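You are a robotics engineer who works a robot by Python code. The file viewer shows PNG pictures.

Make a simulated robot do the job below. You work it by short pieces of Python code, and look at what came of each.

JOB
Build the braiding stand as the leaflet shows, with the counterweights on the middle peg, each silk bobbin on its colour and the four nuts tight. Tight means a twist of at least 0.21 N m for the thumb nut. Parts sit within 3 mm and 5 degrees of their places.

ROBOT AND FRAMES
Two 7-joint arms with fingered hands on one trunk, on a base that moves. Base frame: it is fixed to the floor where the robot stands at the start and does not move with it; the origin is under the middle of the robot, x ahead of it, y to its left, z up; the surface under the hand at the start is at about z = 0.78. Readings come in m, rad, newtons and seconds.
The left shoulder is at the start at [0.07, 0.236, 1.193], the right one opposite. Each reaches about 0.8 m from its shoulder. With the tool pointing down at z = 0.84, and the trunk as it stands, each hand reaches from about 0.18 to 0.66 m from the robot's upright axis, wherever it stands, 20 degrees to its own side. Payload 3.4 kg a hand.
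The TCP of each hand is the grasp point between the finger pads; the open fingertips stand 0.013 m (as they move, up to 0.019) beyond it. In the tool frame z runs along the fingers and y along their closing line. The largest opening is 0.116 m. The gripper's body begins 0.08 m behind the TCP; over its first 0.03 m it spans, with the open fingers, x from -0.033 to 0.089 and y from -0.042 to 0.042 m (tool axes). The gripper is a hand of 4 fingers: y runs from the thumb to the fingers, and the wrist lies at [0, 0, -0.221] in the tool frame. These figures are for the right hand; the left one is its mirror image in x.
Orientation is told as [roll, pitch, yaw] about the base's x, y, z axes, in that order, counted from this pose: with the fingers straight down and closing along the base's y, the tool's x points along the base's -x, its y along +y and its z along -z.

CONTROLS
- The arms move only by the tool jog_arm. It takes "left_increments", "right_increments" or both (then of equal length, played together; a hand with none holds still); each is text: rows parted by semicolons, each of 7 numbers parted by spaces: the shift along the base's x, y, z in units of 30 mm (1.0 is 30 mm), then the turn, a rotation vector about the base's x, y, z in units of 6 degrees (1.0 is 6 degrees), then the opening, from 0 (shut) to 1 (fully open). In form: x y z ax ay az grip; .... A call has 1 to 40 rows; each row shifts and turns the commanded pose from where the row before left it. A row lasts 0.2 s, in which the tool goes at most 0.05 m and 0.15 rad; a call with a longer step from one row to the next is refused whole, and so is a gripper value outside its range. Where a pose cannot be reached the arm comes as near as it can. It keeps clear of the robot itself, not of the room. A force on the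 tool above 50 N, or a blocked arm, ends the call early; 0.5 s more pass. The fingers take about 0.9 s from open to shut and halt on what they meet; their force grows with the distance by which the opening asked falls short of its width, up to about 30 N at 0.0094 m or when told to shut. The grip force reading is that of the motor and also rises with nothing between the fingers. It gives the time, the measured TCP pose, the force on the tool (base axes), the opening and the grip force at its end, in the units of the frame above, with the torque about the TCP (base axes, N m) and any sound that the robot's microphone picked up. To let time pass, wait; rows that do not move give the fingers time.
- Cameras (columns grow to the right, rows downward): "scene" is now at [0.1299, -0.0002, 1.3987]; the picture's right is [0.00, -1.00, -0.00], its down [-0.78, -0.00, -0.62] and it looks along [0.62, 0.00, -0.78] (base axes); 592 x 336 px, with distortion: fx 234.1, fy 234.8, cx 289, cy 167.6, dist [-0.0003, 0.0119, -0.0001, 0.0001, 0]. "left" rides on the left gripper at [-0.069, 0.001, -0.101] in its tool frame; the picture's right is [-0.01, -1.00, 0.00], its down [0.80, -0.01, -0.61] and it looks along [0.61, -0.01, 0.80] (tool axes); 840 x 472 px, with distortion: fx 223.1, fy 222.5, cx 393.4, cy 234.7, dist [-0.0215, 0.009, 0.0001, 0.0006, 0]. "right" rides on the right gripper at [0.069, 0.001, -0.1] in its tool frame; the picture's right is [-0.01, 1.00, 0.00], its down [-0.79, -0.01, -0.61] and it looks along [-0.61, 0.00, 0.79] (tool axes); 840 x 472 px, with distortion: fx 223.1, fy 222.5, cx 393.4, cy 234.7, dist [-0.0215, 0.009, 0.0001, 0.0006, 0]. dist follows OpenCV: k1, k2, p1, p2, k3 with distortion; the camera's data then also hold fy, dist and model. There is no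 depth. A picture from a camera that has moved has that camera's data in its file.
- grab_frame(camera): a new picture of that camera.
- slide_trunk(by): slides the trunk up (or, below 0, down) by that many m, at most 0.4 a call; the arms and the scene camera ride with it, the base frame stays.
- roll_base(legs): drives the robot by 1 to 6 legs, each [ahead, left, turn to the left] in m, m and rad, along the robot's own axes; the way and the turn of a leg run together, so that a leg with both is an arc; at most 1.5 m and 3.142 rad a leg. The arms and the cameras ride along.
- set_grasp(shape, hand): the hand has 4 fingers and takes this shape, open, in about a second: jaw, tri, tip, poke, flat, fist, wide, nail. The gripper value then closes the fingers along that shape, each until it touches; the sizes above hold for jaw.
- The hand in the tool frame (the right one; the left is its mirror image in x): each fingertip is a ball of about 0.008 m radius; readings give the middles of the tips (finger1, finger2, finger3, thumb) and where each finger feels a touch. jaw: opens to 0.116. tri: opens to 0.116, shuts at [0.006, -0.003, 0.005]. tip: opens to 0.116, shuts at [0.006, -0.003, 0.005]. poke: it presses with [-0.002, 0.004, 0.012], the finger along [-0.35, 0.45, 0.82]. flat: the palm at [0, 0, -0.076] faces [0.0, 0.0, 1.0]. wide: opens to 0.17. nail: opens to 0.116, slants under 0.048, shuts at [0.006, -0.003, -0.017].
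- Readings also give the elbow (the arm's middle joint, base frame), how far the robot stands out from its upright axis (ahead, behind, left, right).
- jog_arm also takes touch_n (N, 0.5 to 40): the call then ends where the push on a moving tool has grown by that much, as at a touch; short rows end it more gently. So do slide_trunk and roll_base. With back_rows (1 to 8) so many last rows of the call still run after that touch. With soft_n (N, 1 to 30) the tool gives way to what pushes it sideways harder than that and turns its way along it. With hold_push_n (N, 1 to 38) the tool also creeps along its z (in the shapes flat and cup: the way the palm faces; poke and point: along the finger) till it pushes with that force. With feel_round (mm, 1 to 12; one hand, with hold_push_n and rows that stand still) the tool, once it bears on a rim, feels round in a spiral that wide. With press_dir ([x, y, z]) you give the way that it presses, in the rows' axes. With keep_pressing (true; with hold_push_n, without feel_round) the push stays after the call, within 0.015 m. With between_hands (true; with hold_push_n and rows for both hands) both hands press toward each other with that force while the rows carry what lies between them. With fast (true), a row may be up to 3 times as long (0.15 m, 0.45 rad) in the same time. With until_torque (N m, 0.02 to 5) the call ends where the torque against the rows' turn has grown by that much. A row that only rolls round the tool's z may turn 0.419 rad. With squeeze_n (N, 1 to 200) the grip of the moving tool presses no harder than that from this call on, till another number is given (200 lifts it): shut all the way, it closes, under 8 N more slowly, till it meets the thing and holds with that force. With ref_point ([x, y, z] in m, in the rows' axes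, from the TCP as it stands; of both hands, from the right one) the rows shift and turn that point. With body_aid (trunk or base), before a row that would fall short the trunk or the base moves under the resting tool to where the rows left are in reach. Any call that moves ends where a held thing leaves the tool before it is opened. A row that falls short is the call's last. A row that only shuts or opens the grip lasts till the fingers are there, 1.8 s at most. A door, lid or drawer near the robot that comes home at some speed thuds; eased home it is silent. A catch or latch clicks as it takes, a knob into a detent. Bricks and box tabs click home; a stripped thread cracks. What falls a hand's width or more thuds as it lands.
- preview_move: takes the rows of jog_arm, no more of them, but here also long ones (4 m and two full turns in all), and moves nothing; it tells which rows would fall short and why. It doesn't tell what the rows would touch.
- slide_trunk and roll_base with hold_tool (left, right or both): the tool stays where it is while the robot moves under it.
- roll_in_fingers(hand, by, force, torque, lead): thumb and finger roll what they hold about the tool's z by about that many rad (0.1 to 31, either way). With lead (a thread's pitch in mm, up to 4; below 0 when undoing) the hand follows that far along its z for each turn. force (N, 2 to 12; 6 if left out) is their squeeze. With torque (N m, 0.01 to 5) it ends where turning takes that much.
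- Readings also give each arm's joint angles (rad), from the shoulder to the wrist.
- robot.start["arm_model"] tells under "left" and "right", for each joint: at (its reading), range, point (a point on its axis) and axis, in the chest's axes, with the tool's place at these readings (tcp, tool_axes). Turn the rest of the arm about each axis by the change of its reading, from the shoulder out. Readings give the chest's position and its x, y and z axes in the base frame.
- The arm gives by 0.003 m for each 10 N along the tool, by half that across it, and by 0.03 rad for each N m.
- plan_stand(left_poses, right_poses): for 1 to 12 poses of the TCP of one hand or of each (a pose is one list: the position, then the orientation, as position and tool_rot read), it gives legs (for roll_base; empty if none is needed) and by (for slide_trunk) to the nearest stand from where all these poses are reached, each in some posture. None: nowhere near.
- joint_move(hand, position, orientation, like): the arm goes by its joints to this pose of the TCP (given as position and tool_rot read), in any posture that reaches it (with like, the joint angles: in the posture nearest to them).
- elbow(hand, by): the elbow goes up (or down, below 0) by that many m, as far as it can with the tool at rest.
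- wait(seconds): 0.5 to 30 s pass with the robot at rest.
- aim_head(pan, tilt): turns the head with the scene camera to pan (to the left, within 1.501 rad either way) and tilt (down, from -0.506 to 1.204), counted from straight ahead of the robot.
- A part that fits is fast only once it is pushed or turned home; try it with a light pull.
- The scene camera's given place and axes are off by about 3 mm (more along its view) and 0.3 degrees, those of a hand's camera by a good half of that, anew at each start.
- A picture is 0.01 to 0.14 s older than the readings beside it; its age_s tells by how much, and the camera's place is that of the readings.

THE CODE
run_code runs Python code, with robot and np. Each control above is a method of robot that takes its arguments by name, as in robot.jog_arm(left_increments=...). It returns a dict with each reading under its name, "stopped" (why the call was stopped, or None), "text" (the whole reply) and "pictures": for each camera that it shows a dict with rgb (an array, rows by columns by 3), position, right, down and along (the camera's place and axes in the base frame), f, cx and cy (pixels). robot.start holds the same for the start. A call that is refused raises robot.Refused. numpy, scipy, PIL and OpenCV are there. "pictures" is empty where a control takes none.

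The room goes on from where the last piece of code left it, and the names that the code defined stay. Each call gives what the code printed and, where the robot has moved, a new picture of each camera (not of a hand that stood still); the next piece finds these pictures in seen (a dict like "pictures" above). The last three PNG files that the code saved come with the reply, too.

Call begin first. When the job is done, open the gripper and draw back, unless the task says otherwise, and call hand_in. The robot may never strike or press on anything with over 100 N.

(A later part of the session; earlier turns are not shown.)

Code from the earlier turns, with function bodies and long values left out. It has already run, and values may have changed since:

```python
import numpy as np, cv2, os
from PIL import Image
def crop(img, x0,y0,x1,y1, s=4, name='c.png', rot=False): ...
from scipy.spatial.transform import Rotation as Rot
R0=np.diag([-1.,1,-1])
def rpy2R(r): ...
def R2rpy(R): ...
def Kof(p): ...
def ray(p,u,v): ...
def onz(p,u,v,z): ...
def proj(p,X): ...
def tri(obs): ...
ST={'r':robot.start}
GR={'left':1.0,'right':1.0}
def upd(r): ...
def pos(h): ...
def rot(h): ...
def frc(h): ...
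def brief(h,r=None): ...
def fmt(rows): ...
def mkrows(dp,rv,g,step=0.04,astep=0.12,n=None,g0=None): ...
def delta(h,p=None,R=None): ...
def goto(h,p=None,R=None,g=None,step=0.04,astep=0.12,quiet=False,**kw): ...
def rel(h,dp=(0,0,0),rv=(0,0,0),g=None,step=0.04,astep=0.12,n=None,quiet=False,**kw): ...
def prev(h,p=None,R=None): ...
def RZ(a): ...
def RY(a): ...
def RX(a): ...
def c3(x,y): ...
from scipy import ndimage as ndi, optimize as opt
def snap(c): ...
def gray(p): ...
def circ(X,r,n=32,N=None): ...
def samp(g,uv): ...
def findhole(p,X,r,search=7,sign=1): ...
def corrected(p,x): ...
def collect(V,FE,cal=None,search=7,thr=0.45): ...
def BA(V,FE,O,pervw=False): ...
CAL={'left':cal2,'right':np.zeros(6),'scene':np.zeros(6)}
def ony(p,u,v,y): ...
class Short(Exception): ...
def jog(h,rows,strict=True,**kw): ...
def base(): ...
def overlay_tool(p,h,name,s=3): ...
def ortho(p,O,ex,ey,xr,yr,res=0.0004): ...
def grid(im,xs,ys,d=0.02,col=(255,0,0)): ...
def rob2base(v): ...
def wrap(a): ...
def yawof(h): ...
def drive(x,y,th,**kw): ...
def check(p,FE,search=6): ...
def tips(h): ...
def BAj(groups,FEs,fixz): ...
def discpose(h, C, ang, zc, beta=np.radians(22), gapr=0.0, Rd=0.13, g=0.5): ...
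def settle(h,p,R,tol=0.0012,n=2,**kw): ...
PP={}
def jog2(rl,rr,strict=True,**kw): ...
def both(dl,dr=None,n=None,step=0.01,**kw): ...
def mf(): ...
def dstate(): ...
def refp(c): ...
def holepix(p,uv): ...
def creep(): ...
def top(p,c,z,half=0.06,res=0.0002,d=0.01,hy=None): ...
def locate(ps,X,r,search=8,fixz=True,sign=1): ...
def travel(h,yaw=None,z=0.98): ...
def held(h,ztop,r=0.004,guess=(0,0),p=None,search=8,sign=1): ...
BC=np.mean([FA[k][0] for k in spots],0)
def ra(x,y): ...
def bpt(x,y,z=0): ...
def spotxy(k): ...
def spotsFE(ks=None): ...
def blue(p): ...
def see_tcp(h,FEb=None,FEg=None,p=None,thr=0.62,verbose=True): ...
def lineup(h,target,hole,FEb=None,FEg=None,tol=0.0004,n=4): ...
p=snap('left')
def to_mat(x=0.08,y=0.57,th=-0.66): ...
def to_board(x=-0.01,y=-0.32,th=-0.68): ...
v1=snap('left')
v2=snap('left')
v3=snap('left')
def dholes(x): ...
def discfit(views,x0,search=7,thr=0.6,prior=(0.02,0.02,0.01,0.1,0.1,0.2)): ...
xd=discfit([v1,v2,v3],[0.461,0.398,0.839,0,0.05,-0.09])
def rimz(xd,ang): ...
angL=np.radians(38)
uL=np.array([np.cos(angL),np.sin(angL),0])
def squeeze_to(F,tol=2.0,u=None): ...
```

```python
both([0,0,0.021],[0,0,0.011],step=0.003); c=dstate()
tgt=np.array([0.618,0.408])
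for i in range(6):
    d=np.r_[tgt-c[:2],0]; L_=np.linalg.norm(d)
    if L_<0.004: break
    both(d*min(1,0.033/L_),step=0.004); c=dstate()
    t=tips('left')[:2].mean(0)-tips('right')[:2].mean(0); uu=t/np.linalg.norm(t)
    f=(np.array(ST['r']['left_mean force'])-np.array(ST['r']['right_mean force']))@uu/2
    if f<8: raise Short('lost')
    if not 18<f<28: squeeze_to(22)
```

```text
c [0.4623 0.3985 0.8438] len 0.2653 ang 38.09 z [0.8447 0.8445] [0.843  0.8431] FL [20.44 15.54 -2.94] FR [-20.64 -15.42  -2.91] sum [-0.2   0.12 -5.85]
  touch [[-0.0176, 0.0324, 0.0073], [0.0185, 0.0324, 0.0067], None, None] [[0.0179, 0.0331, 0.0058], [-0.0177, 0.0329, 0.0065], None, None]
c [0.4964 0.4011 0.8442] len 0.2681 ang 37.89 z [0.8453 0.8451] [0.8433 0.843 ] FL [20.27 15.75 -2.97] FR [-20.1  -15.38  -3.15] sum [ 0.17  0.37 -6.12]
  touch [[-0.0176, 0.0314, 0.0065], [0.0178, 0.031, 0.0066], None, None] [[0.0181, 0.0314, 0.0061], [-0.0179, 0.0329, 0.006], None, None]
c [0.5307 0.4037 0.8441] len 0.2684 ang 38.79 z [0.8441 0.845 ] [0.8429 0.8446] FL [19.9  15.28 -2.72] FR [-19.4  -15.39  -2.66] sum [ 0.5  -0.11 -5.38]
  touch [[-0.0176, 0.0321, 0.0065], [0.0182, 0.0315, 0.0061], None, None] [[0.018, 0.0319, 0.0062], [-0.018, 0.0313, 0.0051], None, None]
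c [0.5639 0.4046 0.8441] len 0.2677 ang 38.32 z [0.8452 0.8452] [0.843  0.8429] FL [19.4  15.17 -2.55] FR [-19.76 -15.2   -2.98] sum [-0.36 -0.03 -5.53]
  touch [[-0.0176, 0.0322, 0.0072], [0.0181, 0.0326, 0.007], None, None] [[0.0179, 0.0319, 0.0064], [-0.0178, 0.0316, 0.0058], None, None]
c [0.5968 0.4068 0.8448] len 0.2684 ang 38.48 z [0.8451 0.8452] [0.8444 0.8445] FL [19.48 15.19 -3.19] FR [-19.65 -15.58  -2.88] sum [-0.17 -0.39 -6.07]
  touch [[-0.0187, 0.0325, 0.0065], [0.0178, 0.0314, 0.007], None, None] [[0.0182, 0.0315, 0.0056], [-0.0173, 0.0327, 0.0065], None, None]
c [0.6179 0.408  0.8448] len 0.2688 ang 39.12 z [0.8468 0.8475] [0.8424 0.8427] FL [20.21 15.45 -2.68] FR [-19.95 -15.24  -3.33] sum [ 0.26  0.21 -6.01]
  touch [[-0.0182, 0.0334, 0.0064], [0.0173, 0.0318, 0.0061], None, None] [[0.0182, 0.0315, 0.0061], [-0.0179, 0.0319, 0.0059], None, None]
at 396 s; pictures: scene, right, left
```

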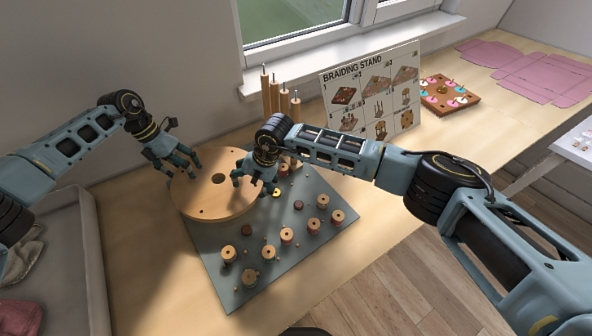

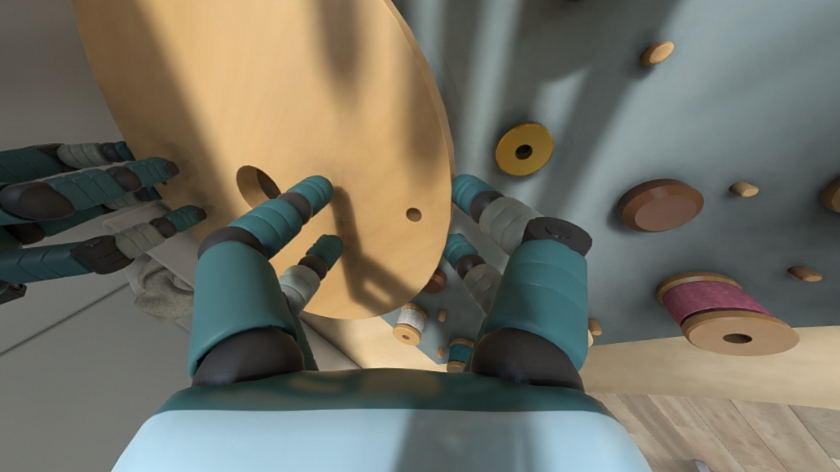

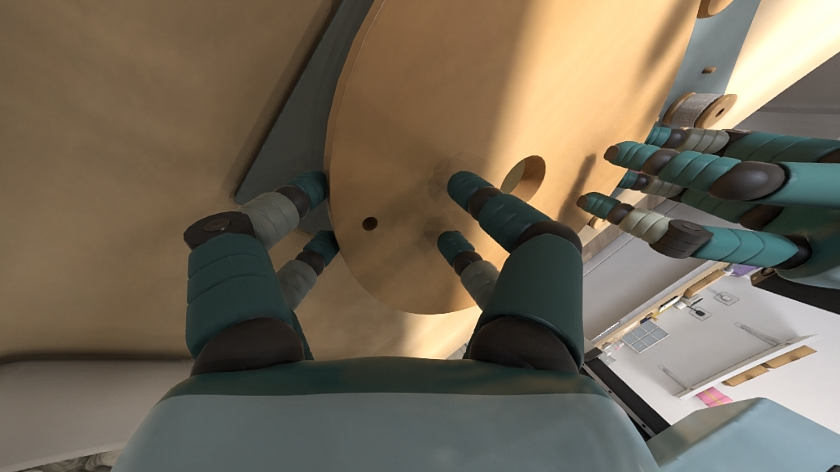

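```python
both([0,0,-0.014],[0,0,-0.010],step=0.002); c=dstate()
for i in range(8):
    both([0,0,-0.002],n=2); c=dstate()
    if (ST['r']['left_mean force'][2]+ST['r']['right_mean force'][2])>-0.5: break
both(uL*0.008,-uL*0.008,step=0.001); upd(robot.wait(seconds=1)); c=dstate()
both(uL*0.012,-uL*0.012,step=0.002); upd(robot.wait(seconds=1)); c=dstate()
both([0,0,0.10],step=0.02)
```

```text
c [0.618  0.4083 0.8321] len 0.2691 ang 38.61 z [0.8309 0.8307] [0.8334 0.8336] FL [18.7  14.68 -3.33] FR [-19.24 -14.41  -2.82] sum [-0.54  0.27 -6.15]
  touch [[-0.0177, 0.0319, 0.0071], [0.0178, 0.0316, 0.0066], None, None] [[0.0182, 0.0319, 0.0064], [-0.0179, 0.0322, 0.0059], None, None]
c [0.6175 0.4075 0.8308] len 0.2677 ang 38.77 z [0.8297 0.8301] [0.8319 0.8315] FL [19.22 14.46 -3.28] FR [-19.19 -14.6   -2.72] sum [ 0.03 -0.14 -6.  ]
  touch [[-0.0184, 0.0312, 0.0055], [0.0174, 0.0312, 0.0057], None, None] [[0.0184, 0.0317, 0.0072], [-0.0184, 0.0333, 0.007], None, None]
c [0.6183 0.4086 0.8281] len 0.2696 ang 38.81 z [0.826  0.8266] [0.8298 0.8299] FL [18.55 13.7  -3.29] FR [-18.01 -13.79  -2.53] sum [ 0.54 -0.09 -5.82]
  touch [[-0.0173, 0.0335, 0.0064], [0.0181, 0.0339, 0.0063], None, None] [[0.0182, 0.0311, 0.0058], [-0.0175, 0.0325, 0.0063], None, None]
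c [0.6167 0.4078 0.826 ] len 0.2652 ang 38.9 z [0.8243 0.8247] [0.8275 0.8275] FL [19.16 14.53 -2.94] FR [-18.93 -14.43  -2.53] sum [ 0.23  0.1  -5.47]
  touch [[-0.0178, 0.0326, 0.0055], [0.0181, 0.0318, 0.0067], None, None] [[0.018, 0.032, 0.005], [-0.0179, 0.0315, 0.006], None, None]
c [0.6181 0.409  0.8245] len 0.2677 ang 38.97 z [0.8236 0.823 ] [0.8258 0.8256] FL [18.55 15.81 -2.2 ] FR [-18.95 -13.82  -1.81] sum [-0.4   1.99 -4.01]
  touch [[-0.018, 0.0316, 0.0057], [0.0183, 0.0324, 0.0059], None, None] [[0.0175, 0.0327, 0.0067], [-0.0182, 0.0328, 0.0064], None, None]
c [0.6168 0.4088 0.8239] len 0.2688 ang 39.14 z [0.8214 0.8226] [0.826  0.8256] FL [18.97 13.93 -1.36] FR [-18.51 -14.31   1.32] sum [ 0.46 -0.38 -0.04]
  touch [[-0.0177, 0.0325, 0.007], [0.0182, 0.0317, 0.0059], None, None] [[0.0181, 0.0312, 0.0059], [-0.0183, 0.0318, 0.0069], None, None]
c [0.6167 0.4086 0.8235] len 0.2705 ang 38.55 z [0.822  0.8218] [0.8247 0.8254] FL [4.41 3.68 1.21] FR [-5.54 -3.55 -0.42] sum [-1.13  0.13  0.79]
  touch [[-0.0179, 0.0297, 0.007], [0.0183, 0.0302, 0.0067], None, None] [[0.0187, 0.0302, 0.0075], [-0.0175, 0.0296, 0.0072], None, None]
c [0.6168 0.4082 0.8232] len 0.2905 ang 37.91 z [0.8207 0.8216] [0.8253 0.8251] FL [-0.26 -0.45 -0.2 ] FR [-0.13 -0.56 -0.5 ] sum [-0.39 -1.01 -0.7 ]
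  touch None None
at 416 s; pictures: scene, right, left
```

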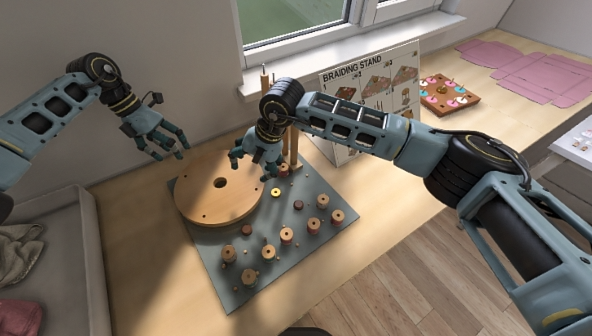

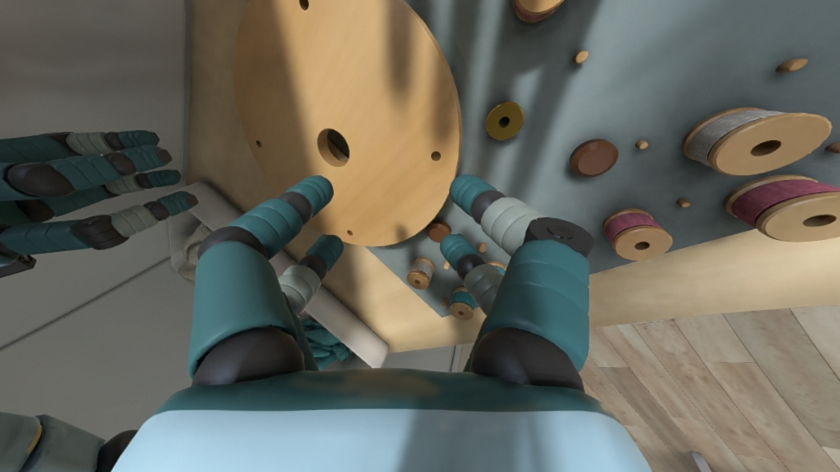

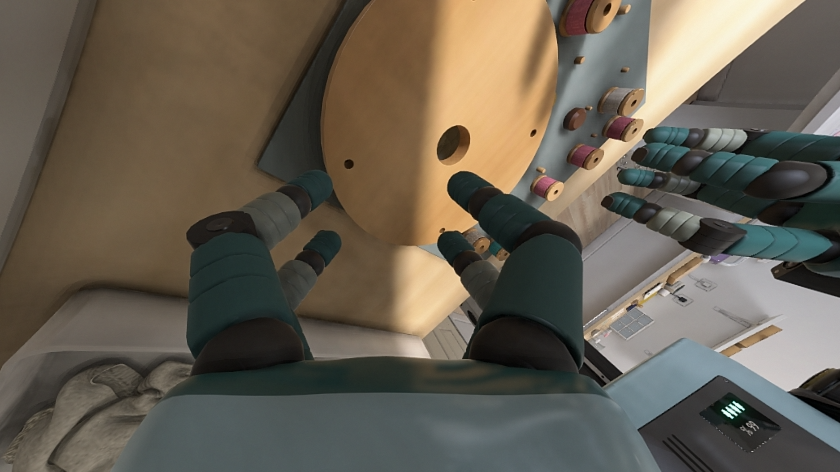

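```python
goto('left',[0.52,0.62,1.0],RZ(-0.66)@R0,step=0.03)
goto('right',[0.48,0.30,0.95],RZ(2.2)@R0,g=0.6,step=0.03); upd(robot.wait(seconds=0.5)); v1=snap('right')
Rk=RZ(np.radians(52))@R0
goto('right',[0.5116,0.2835,0.90],Rk,g=0.6); upd(robot.wait(seconds=0.5)); v2=snap('right')
goto('right',[0.5116,0.2835,0.86],Rk,g=0.4,step=0.01); upd(robot.wait(seconds=0.5)); v3=snap('right')
print(locate([v1,v2,v3],[0.5116,0.2835,0.80],0.004,fixz=False))
Image.fromarray(top(v3,[0.5116,0.2835],0.80,0.07,0.0002,0.01)).save('a.png')
```

```text
t=418.2 left p=[0.5187 0.6193 1.0027] rpy=[ 0.005 -0.002 -0.659] F=[-0.9, 0.0, -0.5] M=[-0.03, -0.01, -0.01] gap=0.0571 gf=0.2 stop=None
t=419.8 right p=[0.479  0.2996 0.9519] rpy=[-0.002  0.003  2.199] F=[-0.5, 0.1, 0.8] M=[-0.03, 0.01, 0.03] gap=0.0696 gf=0.1 stop=None
t=423.0 right p=[0.5116 0.284  0.8989] rpy=[0.002 0.001 0.913] F=[0.1, 0.4, 0.1] M=[0.01, 0.04, 0.0] gap=0.0696 gf=0.1 stop=None
t=424.9 right p=[0.5126 0.2838 0.8586] rpy=[ 0.002 -0.007  0.901] F=[-0.3, 0.2, 0.4] M=[-0.01, 0.03, 0.01] gap=0.0455 gf=0.0 stop=None
   obs [0.5085 0.2844 0.8   ] 0.9 0.0037
   obs [0.5088 0.286  0.8   ] 0.95 0.0039
   obs [0.5084 0.286  0.8   ] 0.86 0.0041
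(array([0.5082, 0.2847, 0.8027]), [0.0009, 0.0005, 0.0006])
at 425 s; pictures: scene, right, left, a.png
```

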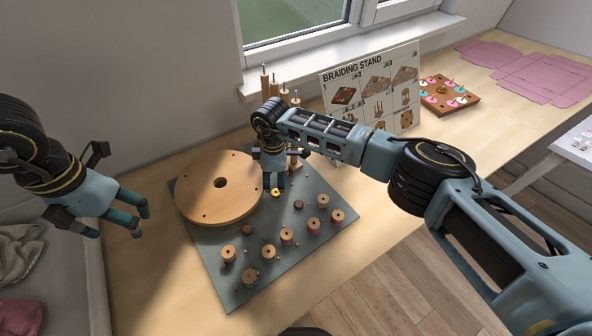

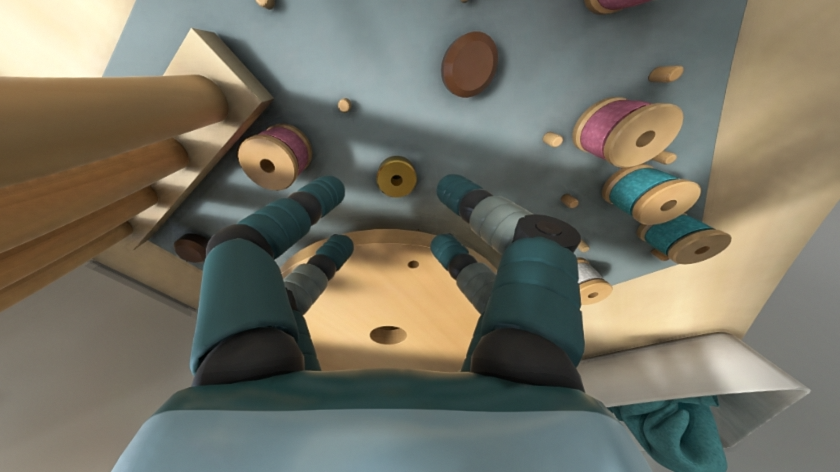

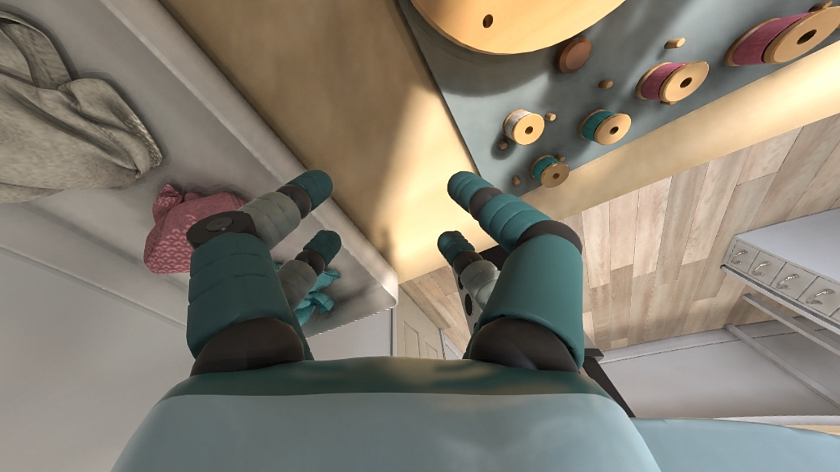

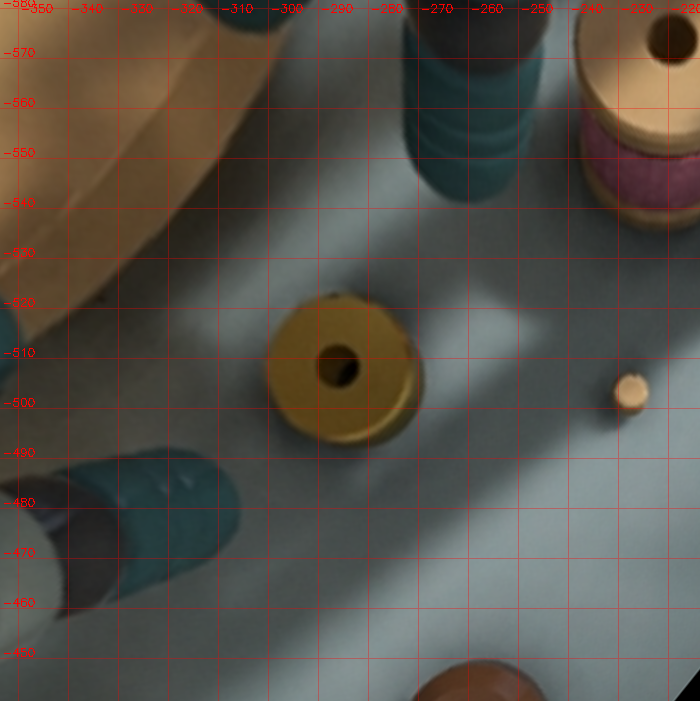

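```python
def grip(h,g,n=0,**kw):
    rows=(mkrows([0,0,0],[0,0,0],g,n=n,g0=GR[h]) if n else [])+[[0,0,0,0,0,0,g]]*2
    return jog(h,rows,**kw)
def tstate(h):
    r=ST['r']; print('  gap',r[h+'_finger_gap'],'gf',r[h+'_grip_force'],'tips',np.round(np.array(r[h+'_fingertips'])*1000,1).tolist(),'touch',[None if t is None else np.round(np.array(t)*1000,1).tolist() for t in (r.get(h+'_touch') or [])])
def pick_flat(h,X,R,zsurf,gopen=0.25,sq=12):
    p_=np.array([X[0],X[1],zsurf+0.0135])
    goto(h,p_+[0,0,0.022],R,g=gopen,step=0.008,quiet=True); settle(h,p_+[0,0,0.022],R)
    goto(h,p_,R,step=0.002,touch_n=4); tstate(h)
    grip(h,0.0,n=6,squeeze_n=sq); brief(h); tstate(h)
    rel(h,[0,0,0.02],step=0.004); tstate(h)
    r=upd(robot.wait(seconds=1)); print('load',r[h+'_mean force'])
pick_flat('right',[0.5085,0.2855],Rk,0.788)
p=snap('right'); crop(p['rgb'],280,130,510,300,4,'a.png'); hw=held('right',0.0015,p=p)
```

```text
t=426.9 right p=[0.5075 0.2857 0.8237] rpy=[-0.005  0.005  0.914] F=[0.3, -0.8, -0.4] M=[0.0, 0.0, 0.01] gap=0.0294 gf=0.2 stop=None
t=430.0 right p=[0.5108 0.2845 0.8047] rpy=[-0.001 -0.002  0.905] F=[1.2, -0.4, 0.1] M=[0.0, 0.01, -0.04] gap=0.0294 gf=0.0 stop=None
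  gap 0.0294 gf 0.0 tips [[18.9, 21.4, 3.1], [-19.0, 23.4, 4.3], [-19.2, -21.8, 3.2], [19.2, -22.8, 4.8]] touch []
t=433.0 right p=[0.5095 0.2865 0.8067] rpy=[-0.003 -0.003  0.905] F=[-0.8, -1.6, 10.7] M=[0.0, 0.02, 0.0] gap=0.0001 gf=11.7 stop=None
  gap 0.0001 gf 11.7 tips [[18.9, 5.0, 3.8], [-19.0, 5.4, 4.3], [-18.0, -5.4, 3.9], [18.6, -5.3, 4.3]] touch []
t=434.5 right p=[0.5096 0.2858 0.8188] rpy=[-0.002 -0.001  0.907] F=[0.3, 0.2, -0.3] M=[0.0, 0.0, -0.02] gap=0.0001 gf=8.9 stop=stopped in row 5 (right hand): the held thing left the tool; the commanded pose is now the measured one
Traceback (most recent call last):
  File "code55", line 14, in <module>
    pick_flat('right',[0.5085,0.2855],Rk,0.788)
    ~~~~~~~~~^^^^^^^^^^^^^^^^^^^^^^^^^^^^^^^^^^
  File "code55", line 12, in pick_flat
    rel(h,[0,0,0.02],step=0.004); tstate(h)
    ~~~^^^^^^^^^^^^^^^^^^^^^^^^^
  File "code3", line 39, in rel
    r=jog(h,mkrows(dp,rv,g,step,astep,n),**kw)
  File "code21", line 13, in jog
    if strict and not any(k in kw for k in('touch_n','until_torque','feel_round')): brief(h); raise Short(str(r['stopped']))
                                                                                              ^^^^^^^^^^^^^^^^^^^^^^^^^^^^^^
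Short: stopped in row 5 (right hand): the held thing left the tool; the commanded pose is now the measured one
at 434 s; pictures: scene, right
```

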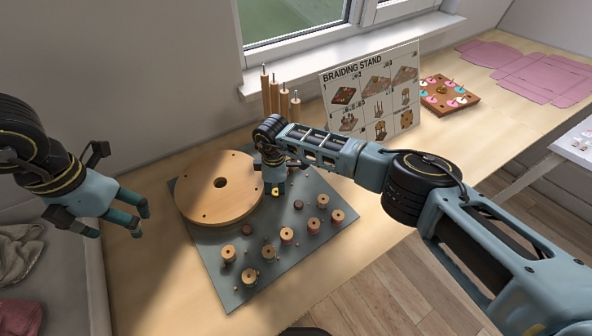

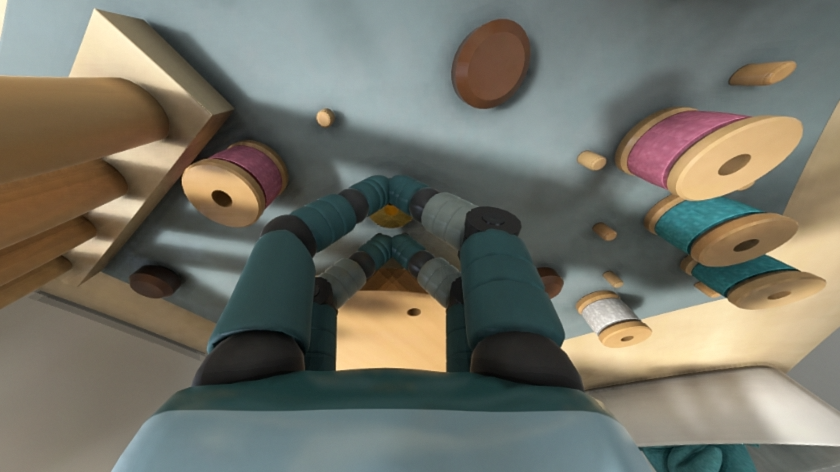

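```python
grip('right',0.4); rel('right',[0,0,0.03],step=0.01); upd(robot.wait(seconds=0.5)); v3=snap('right')
X=locate([v3],[0.5085,0.2855,0.801],0.004)
def pick_flat(h,X,R,zsurf,gopen=0.25,sq=10,press=4):
    p_=np.array([X[0],X[1],zsurf+0.0135])
    goto(h,p_+[0,0,0.020],R,g=gopen,step=0.008,quiet=True); settle(h,p_+[0,0,0.020],R)
    goto(h,p_+[0,0,0.003],R,step=0.003,touch_n=4,quiet=True); settle(h,np.r_[p_[:2],pos(h)[2]],R,tol=0.001)
    rel(h,[0,0,-0.010],step=0.001,touch_n=3); tstate(h)
    if pos(h)[2]>p_[2]+0.002: raise Short('too high')
    r=jog(h,[[0,0,0,0,0,0,gopen]]*4,hold_push_n=press); brief(h)
    grip(h,0.0,n=6,squeeze_n=sq); brief(h); tstate(h)
    rel(h,[0,0,0.02],step=0.004); tstate(h)
    r=upd(robot.wait(seconds=1)); print('load',r[h+'_mean force'])
pick_flat('right',X,Rk,0.788)
p=snap('right'); crop(p['rgb'],280,130,510,300,4,'a.png'); hw=held('right',0.0015,p=p)
```

```text
t=436.8 right p=[0.5104 0.2852 0.8466] rpy=[-0.002 -0.003  0.907] F=[-0.6, -0.1, -0.1] M=[-0.01, 0.02, 0.0] gap=0.0458 gf=0.0 stop=None
   obs [0.5087 0.2854 0.801 ] 0.84 0.004
t=440.1 right p=[0.5088 0.2859 0.8203] rpy=[ 0.007 -0.002  0.913] F=[-1.2, -0.7, -0.2] M=[0.01, 0.0, 0.0] gap=0.0294 gf=0.0 stop=None
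t=443.2 right p=[0.5073 0.2848 0.8045] rpy=[0.005 0.004 0.914] F=[0.4, -0.2, -0.7] M=[0.01, 0.0, -0.02] gap=0.0294 gf=0.1 stop=None
t=445.1 right p=[0.5066 0.2838 0.8019] rpy=[0.005 0.004 0.914] F=[-0.4, -0.2, 0.8] M=[0.0, -0.06, 0.02] gap=0.0295 gf=0.1 stop=stopped in row 7 (right hand): the force on the tool changed by as much as was asked; the commanded pose now lies on the row's line, as far along as the tool got
  gap 0.0295 gf 0.1 tips [[19.2, 23.3, 4.3], [-18.9, 21.5, 3.7], [-18.9, -21.7, 4.7], [18.6, -21.8, 3.9]] touch [None, None, [-19.9, -24.0, 13.5], None]
t=446.3 right p=[0.5069 0.2835 0.8016] rpy=[0.003 0.002 0.914] F=[-1.6, -0.2, 3.6] M=[-0.04, -0.03, 0.01] gap=0.0296 gf=0.0 stop=None
t=447.3 right p=[0.5066 0.2841 0.802 ] rpy=[0.005 0.004 0.914] F=[-0.5, -0.2, 4.5] M=[0.04, -0.01, 0.01] gap=0.0247 gf=0.1 stop=stopped in row 1 (right hand): the held thing left the tool; the commanded pose is now the measured one
Traceback (most recent call last):
  File "code56", line 14, in <module>
    pick_flat('right',X,Rk,0.788)
    ~~~~~~~~~^^^^^^^^^^^^^^^^^^^^
  File "code56", line 11, in pick_flat
    grip(h,0.0,n=6,squeeze_n=sq); brief(h); tstate(h)
    ~~~~^^^^^^^^^^^^^^^^^^^^^^^^
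  File "code55", line 4, in grip
    return jog(h,rows,**kw)
  File "code21", line 13, in jog
    if strict and not any(k in kw for k in('touch_n','until_torque','feel_round')): brief(h); raise Short(str(r['stopped']))
                                                                                              ^^^^^^^^^^^^^^^^^^^^^^^^^^^^^^
Short: stopped in row 1 (right hand): the held thing left the tool; the commanded pose is now the measured one
at 447 s; pictures: scene, right
```

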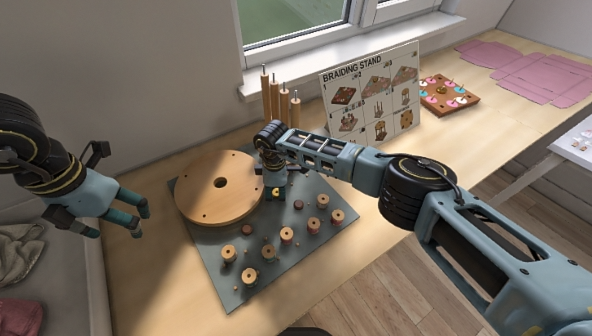

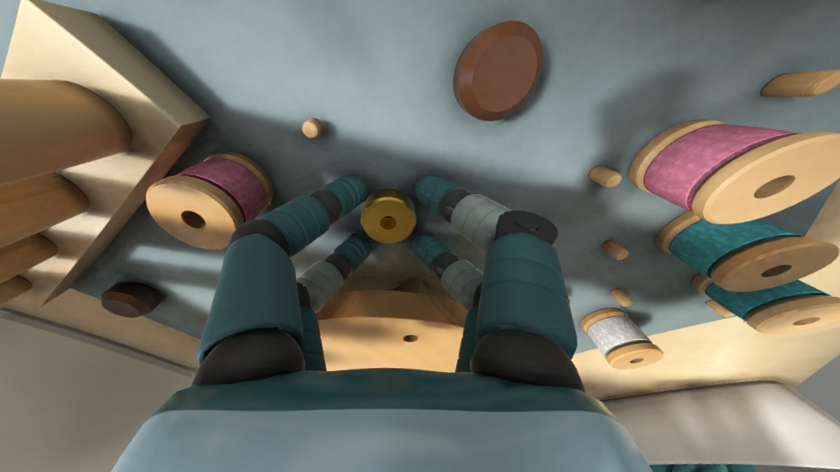

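```python
h='right'
r=jog(h,[[0,0,0,0,0,0,0.0]]*3,squeeze_n=10,strict=False); brief(h); tstate(h)
if r['stopped']:
    r=jog(h,[[0,0,0,0,0,0,0.0]]*3,squeeze_n=10,strict=False); brief(h); tstate(h)
p=snap('right'); crop(p['rgb'],280,130,510,300,4,'b.png')
r=rel(h,[0,0,0.012],step=0.003,strict=False); tstate(h)
r=upd(robot.wait(seconds=1)); print('load',r[h+'_mean force'])
p=snap('right'); crop(p['rgb'],280,130,510,300,4,'a.png')
```

```text
t=448.6 right p=[0.5063 0.2853 0.804 ] rpy=[0.005 0.004 0.913] F=[0.4, -0.7, 6.8] M=[0.06, -0.11, -0.03] gap=0.0022 gf=5.3 stop=None
  gap 0.0022 gf 5.3 tips [[18.6, 9.4, 6.1], [-18.6, 11.1, 5.3], [-19.3, -9.8, 6.2], [19.2, -10.8, 4.9]] touch [[14.4, 7.2, 8.6], [-13.3, 7.3, 5.1], [-17.5, -10.2, 11.9], [13.6, -7.0, 5.4]]
t=449.9 right p=[0.5057 0.2849 0.8114] rpy=[0.004 0.002 0.914] F=[-0.1, 0.6, -1.3] M=[-0.01, 0.01, -0.03] gap=0.0017 gf=10.0 stop=None
  gap 0.0017 gf 10.0 tips [[19.3, 5.7, 4.3], [-18.8, 7.1, 3.2], [-19.0, -4.6, 3.0], [19.2, -7.0, 2.7]] touch [[15.3, 1.6, 4.3], None, [-15.2, -2.4, 2.5], [15.9, -4.1, 3.2]]
load [-0.07, 0.17, -0.78]
at 451 s; pictures: scene, right, b.png, a.png
```

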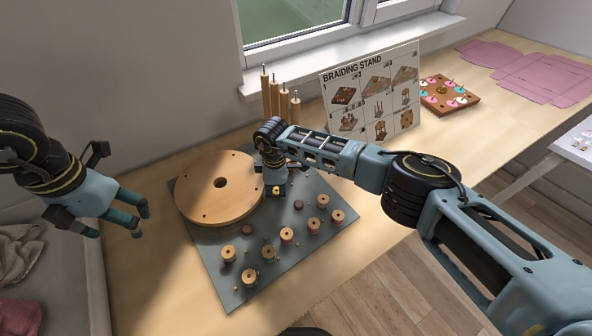

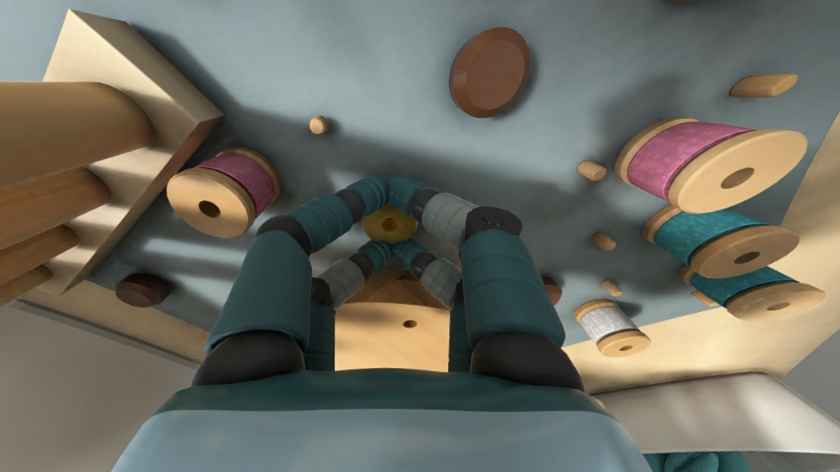

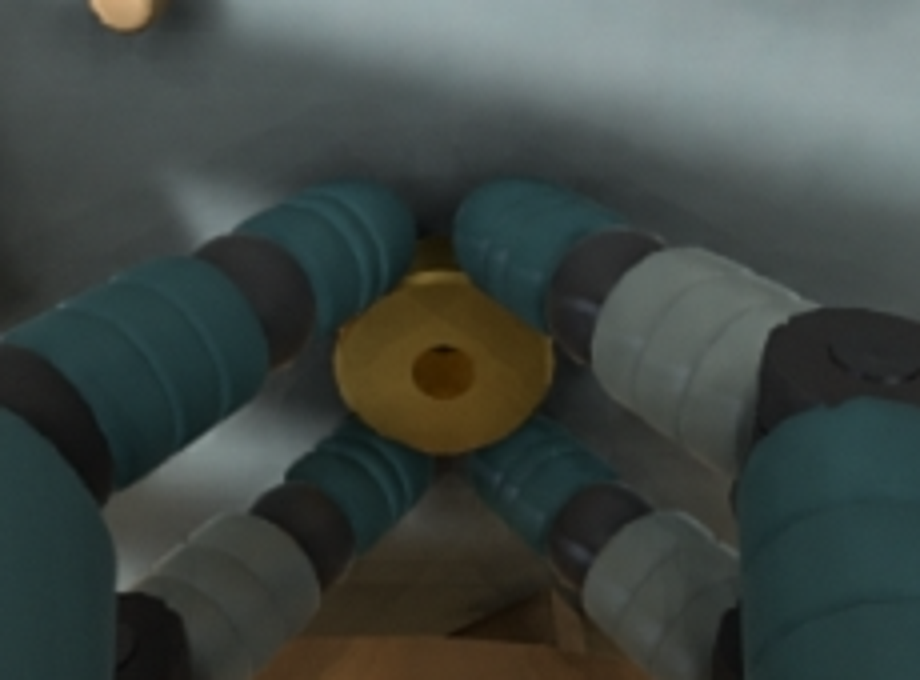

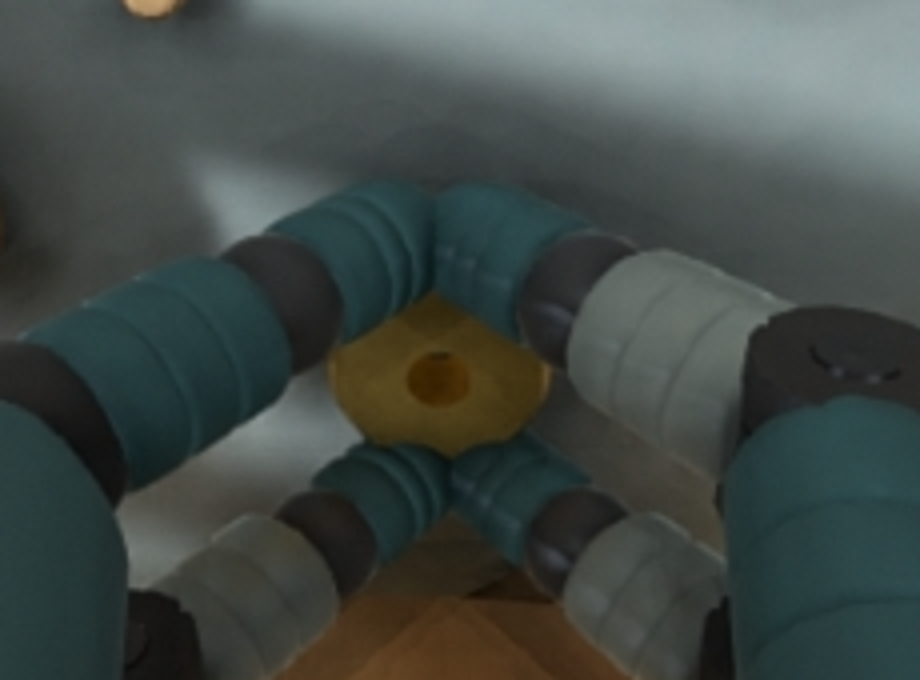

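```python
hw=held('right',0.001)
rel('right',[0,0,0.06],step=0.01); goto('right',[0.40,0.30,0.93],step=0.02); hw=held('right',0.001)
def travel(h,yaw=None,z=0.94,**kw):
    goto(h,rob2base([0.325,0.27 if h=='left' else -0.24,z]),None if yaw is None else RZ(base()[2]+yaw)@R0,step=0.03,quiet=True,**kw)
goto('left',rob2base([0.33,0.27,0.99]),step=0.03)
print(RZ(-base()[2])@(pos('right')-np.r_[base()[:2],0]))
goto('right',rob2base([0.38,-0.16,0.93]),step=0.02)
drive(0.0,0.52,-0.09)
travel('right'); travel('left',z=0.97); hw=held('right',0.001)
def to_board(): drive(0.03,-0.30,-0.09)
def to_mat(): drive(0.06,0.50,-0.09)
to_board(); hw=held('right',0.001)
```

```text
held hole (tool) [ 0.0002 -0.0007  0.001 ] score 0.5 r 0.0043 px [389.1298 224.599 ]
t=452.9 right p=[0.5073 0.2851 0.8734] rpy=[0.004 0.002 0.914] F=[-0.1, -0.5, -0.2] M=[0.0, 0.02, 0.02] gap=0.0016 gf=10.2 stop=None
t=454.9 right p=[0.3994 0.2988 0.9269] rpy=[0.003 0.002 0.914] F=[0.4, -0.2, -0.5] M=[0.0, -0.02, 0.03] gap=0.0016 gf=9.9 stop=None
held hole (tool) [-0.0003 -0.0007  0.001 ] score 0.55 r 0.004 px [389.2743 225.262 ]
t=456.0 left p=[0.5022 0.5864 0.9899] rpy=[ 0.004 -0.001 -0.657] F=[0.3, -0.6, -0.3] M=[0.04, 0.03, 0.01] gap=0.0571 gf=0.0 stop=None
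[ 0.423  -0.0193  0.927 ]
t=458.3 right p=[0.278  0.2134 0.933 ] rpy=[0.004 0.    0.914] F=[-0.5, 0.1, -0.9] M=[-0.04, 0.01, 0.02] gap=0.0016 gf=10.1 stop=None
base [-0.0017  0.5188 -0.096 ] stop None t 460.3
held hole (tool) [0.0052 0.0048 0.001 ] score 0.2 r 0.0036 px [399.5352 216.6216]
base [ 0.0307 -0.2982 -0.103 ] stop None t 467.9
held hole (tool) [0.0002 0.0003 0.001 ] score 0.41 r 0.0031 px [391.1183 224.5891]
at 468 s; pictures: scene, right, left
```

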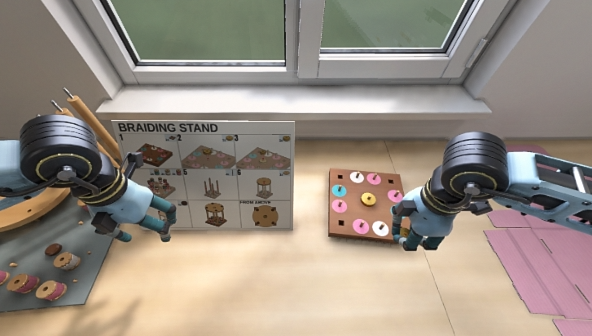

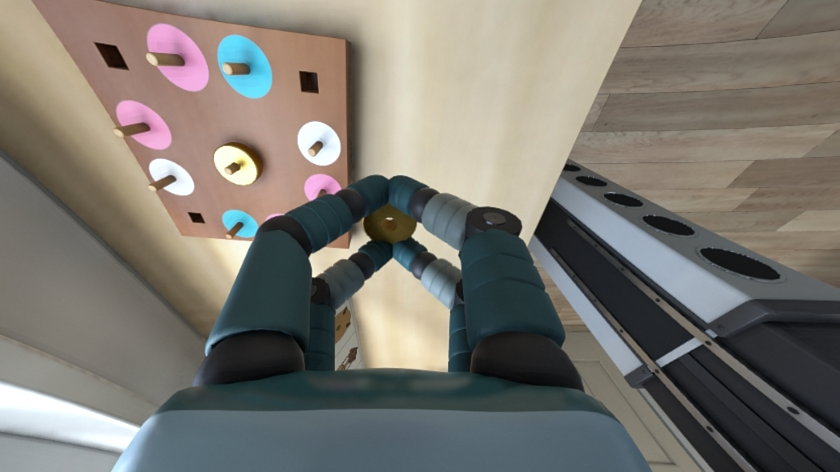

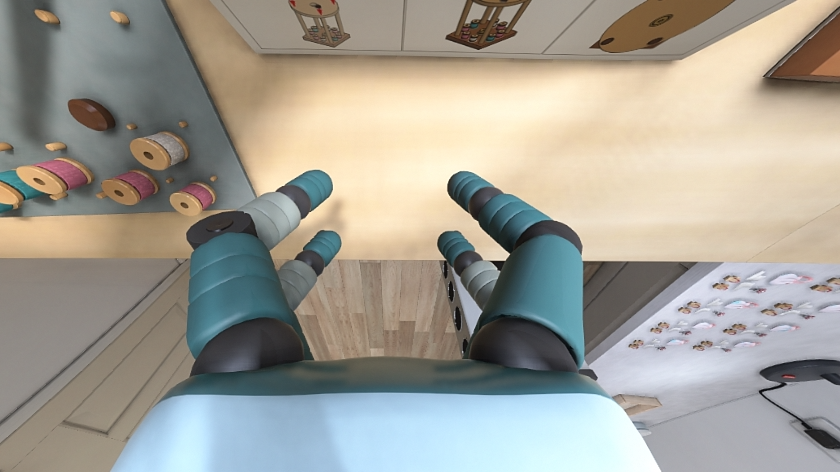

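```python
Rw=RZ(1.35)@R0
goto('right',BC+[0,0,0.09],Rw,step=0.02)
p=snap('right'); crop(p['rgb'],330,170,450,270,8,'a.png'); hw=held('right',0.001,p=p)
hb=np.array([0.0,-0.0006,0.013])
goto('right',BC+[0,0,0.028+0.006]-Rw@hb,Rw,step=0.008)
lineup('right',BC+[0,0,0.034],hb,spotsFE())
p=snap('right'); crop(p['rgb'],330,170,450,270,8,'b.png'); hw=held('right',0.001,p=p)
```

```text
t=470.2 right p=[ 0.4808 -0.5818  0.901 ] rpy=[0.004 0.001 1.355] F=[0.5, 0.0, -1.3] M=[0.02, 0.03, 0.02] gap=0.0016 gf=10.1 stop=None
held hole (tool) [-0.0001 -0.0011  0.001 ] score 0.61 r 0.004 px [388.4787 225.0585]
t=471.9 right p=[ 0.4844 -0.5793  0.8567] rpy=[-0.009  0.001  1.35 ] F=[-1.2, 0.7, -1.6] M=[0.0, 0.0, 0.01] gap=0.0016 gf=9.9 stop=None
  seen ['Wn'] rms 0.01 tcp seen-read mm [-1.1 -0.1  0.3]
  err mm [-1.4  -0.66 -0.21]
  seen ['Wn'] rms 0.01 tcp seen-read mm [-0.9 -0.1  0.8]
  err mm [-0.55  0.14  0.17]
  seen ['Wn'] rms 0.01 tcp seen-read mm [-0.4 -0.6 -0.2]
  err mm [ 0.59 -0.21  0.02]
  seen ['Wn'] rms 0.01 tcp seen-read mm [ 0.1 -2.  -0.3]
  err mm [-0.21  0.37  0.64]
held hole (tool) [-0.    -0.001  0.001] score 0.68 r 0.0041 px [388.6577 224.9151]
at 475 s; pictures: scene, right, a.png, b.png
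```

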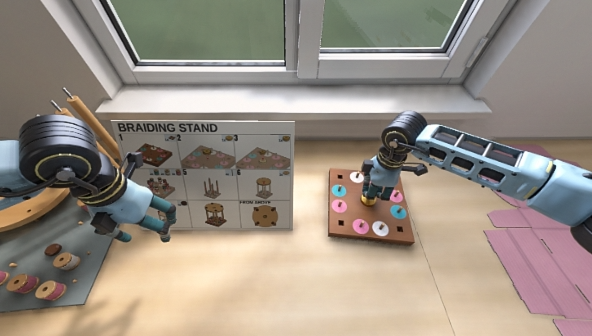

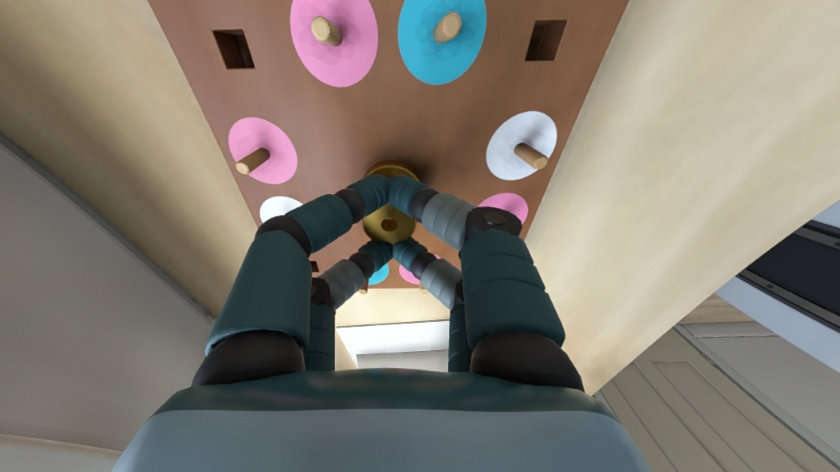

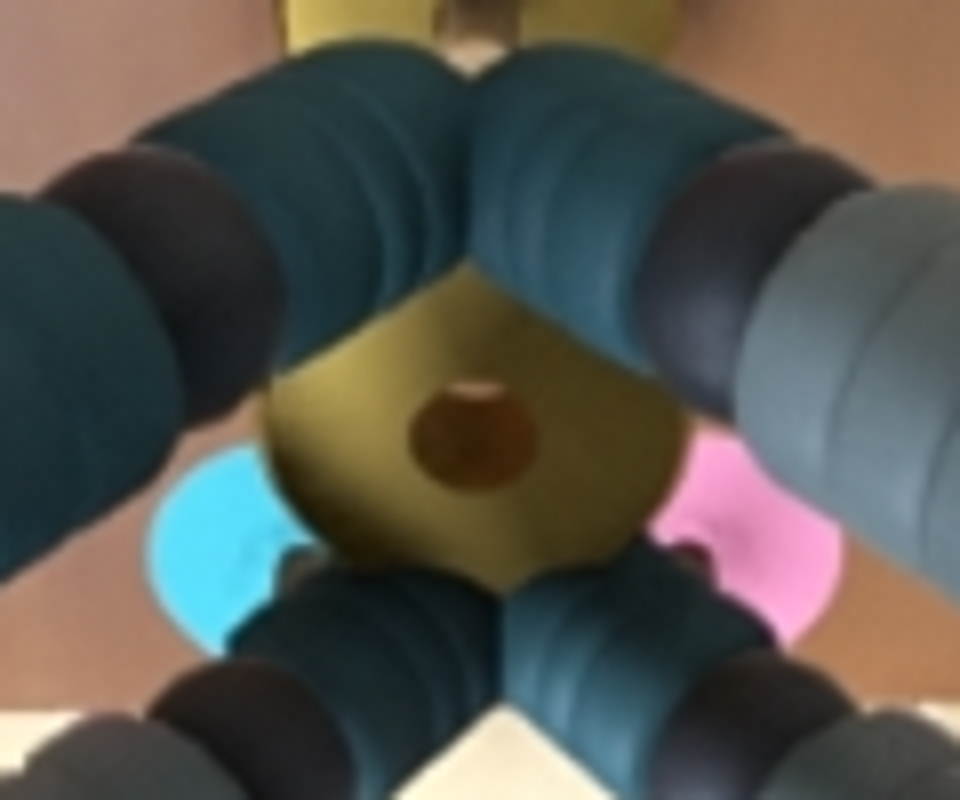

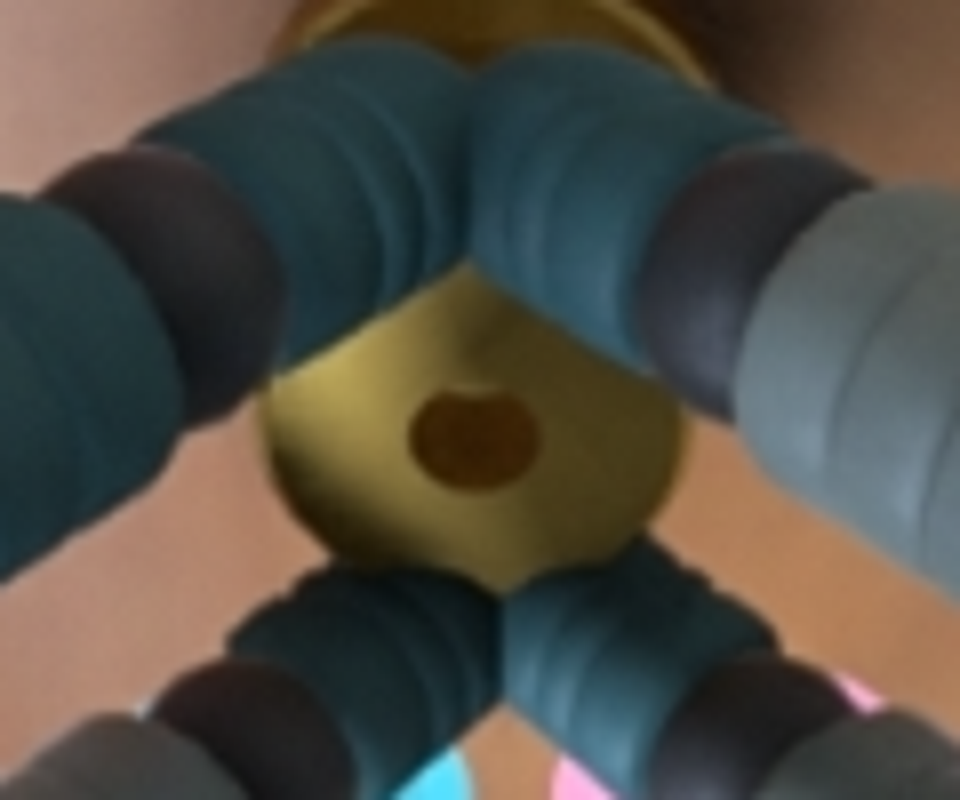

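```python
r=rel('right',[0.0002,0.0003,-0.030],step=0.001,touch_n=2.5); tstate('right')
p=snap('right'); crop(p['rgb'],330,170,450,270,8,'a.png')
```

```text
t=481.0 right p=[ 0.4818 -0.5797  0.8336] rpy=[-0.005  0.     1.342] F=[-0.5, -0.7, -1.3] M=[-0.03, 0.03, -0.03] gap=0.0016 gf=9.9 stop=stopped in row 26 (right hand): the force on the tool changed by as much as was asked; the commanded pose now lies on the row's line, as far along as the tool got
  gap 0.0016 gf 9.9 tips [[19.5, 4.3, 3.6], [-18.8, 7.1, 3.2], [-19.0, -4.6, 3.0], [19.2, -7.0, 2.7]] touch [[15.8, 1.3, 4.2], None, [-16.0, -3.4, 2.7], None]
at 481 s; pictures: scene, right, a.png
```

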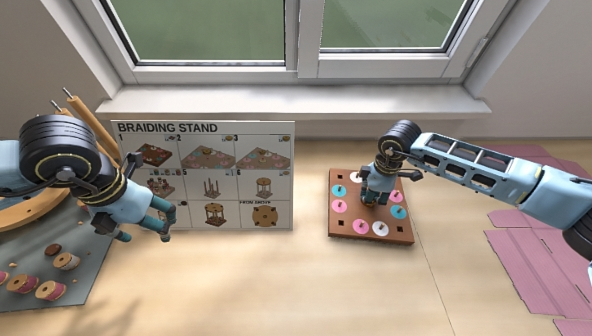

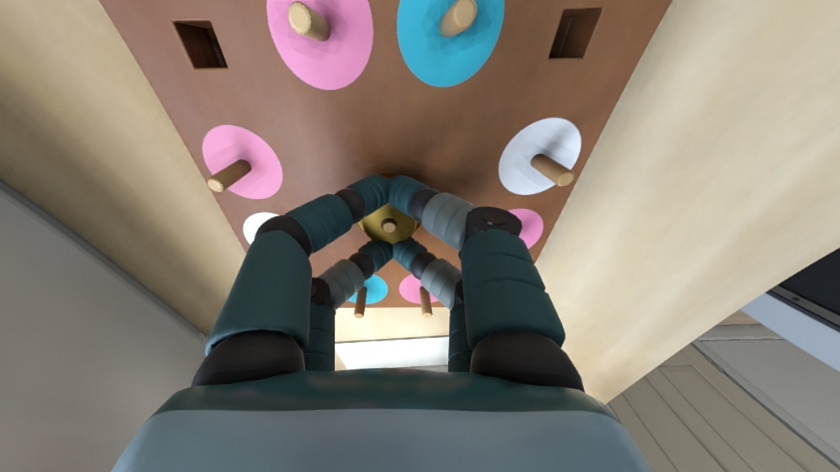

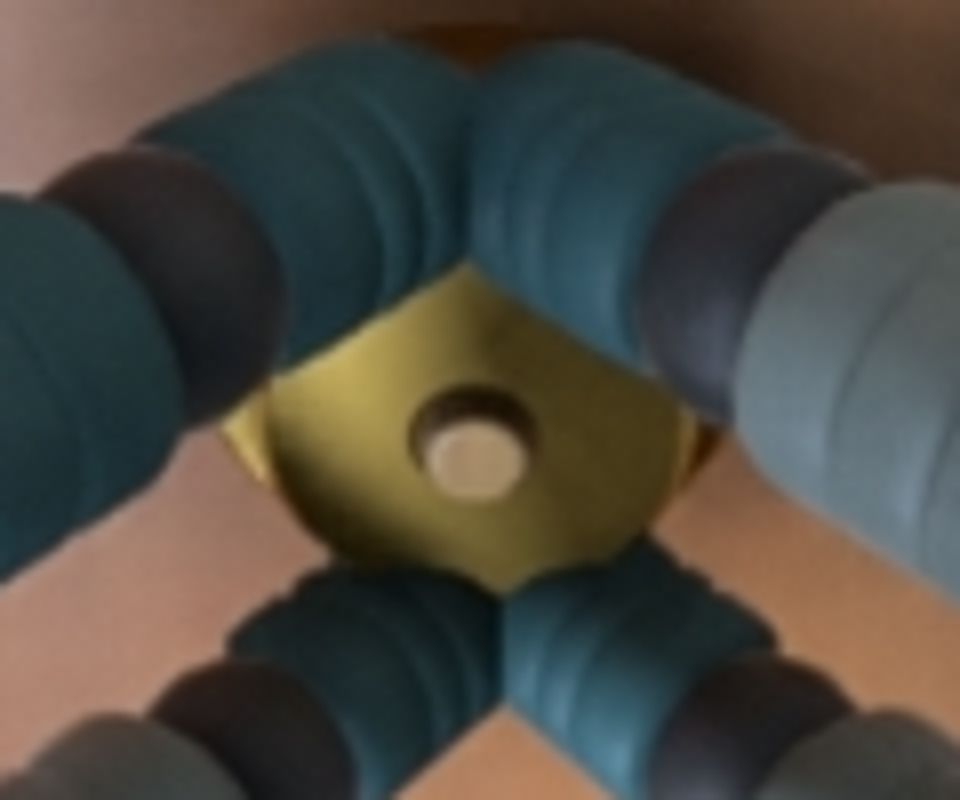

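```python
def release(h,g=0.35):
    r=jog(h,[[0,0,0,0,0,0,g]]*3,strict=False)
    for i in range(3):
        if abs(ST['r'][h+'_finger_gap']-g*0.116)<0.004: break
        r=jog(h,[[0,0,0,0,0,0,g]]*3,strict=False)
    brief(h)
release('right'); rel('right',[0,0,0.05],step=0.01)
goto('right',BC+[-0.0,-0.05,0.085],RZ(1.35)@R0,g=0.9)
p=snap('right'); crop(p['rgb'],300,130,490,290,6,'a.png')
goto('right',[0.42,-0.56,0.94]); travel('right'); to_mat()
goto('right',[0.40,0.34,0.95],RZ(1.5)@R0,g=1.0); upd(robot.wait(seconds=0.5)); v1=snap('right')
goto('right',[0.36,0.35,0.95],RY(0.45)@RZ(0.05)@R0); upd(robot.wait(seconds=0.5)); v2=snap('right')
Image.fromarray(top(v2,[0.42,0.34],0.824,0.16,0.0004,0.02,hy=0.21)).save('b.png')
```

```text
t=482.3 right p=[ 0.4827 -0.5803  0.8322] rpy=[-0.005  0.     1.342] F=[-0.3, 0.2, 1.0] M=[-0.03, 0.01, 0.0] gap=0.0408 gf=0.0 stop=None
t=483.9 right p=[ 0.4814 -0.5784  0.8826] rpy=[-0.007  0.     1.341] F=[0.0, -1.0, -0.1] M=[-0.01, 0.01, 0.02] gap=0.0407 gf=0.1 stop=None
t=484.9 right p=[ 0.4843 -0.632   0.8965] rpy=[ 0.002 -0.001  1.354] F=[-0.1, -0.3, 0.0] M=[0.01, -0.03, 0.02] gap=0.1051 gf=0.0 stop=None
t=486.7 right p=[ 0.4193 -0.5582  0.9394] rpy=[0.002 0.001 1.352] F=[0.1, 0.5, -0.4] M=[0.0, -0.02, 0.03] gap=0.1051 gf=0.1 stop=None
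base [ 0.0608  0.4961 -0.091 ] stop None t 492.9
t=494.2 right p=[0.3994 0.3404 0.9499] rpy=[ 0.002 -0.004  1.495] F=[-0.2, -0.4, -0.5] M=[-0.01, 0.0, 0.02] gap=0.1156 gf=0.1 stop=None
t=498.3 right p=[0.3603 0.3481 0.9514] rpy=[0.026 0.453 0.06 ] F=[0.1, 0.2, -0.7] M=[0.02, 0.0, -0.02] gap=0.1156 gf=0.1 stop=None
at 499 s; pictures: scene, right, left, a.png, b.png
```

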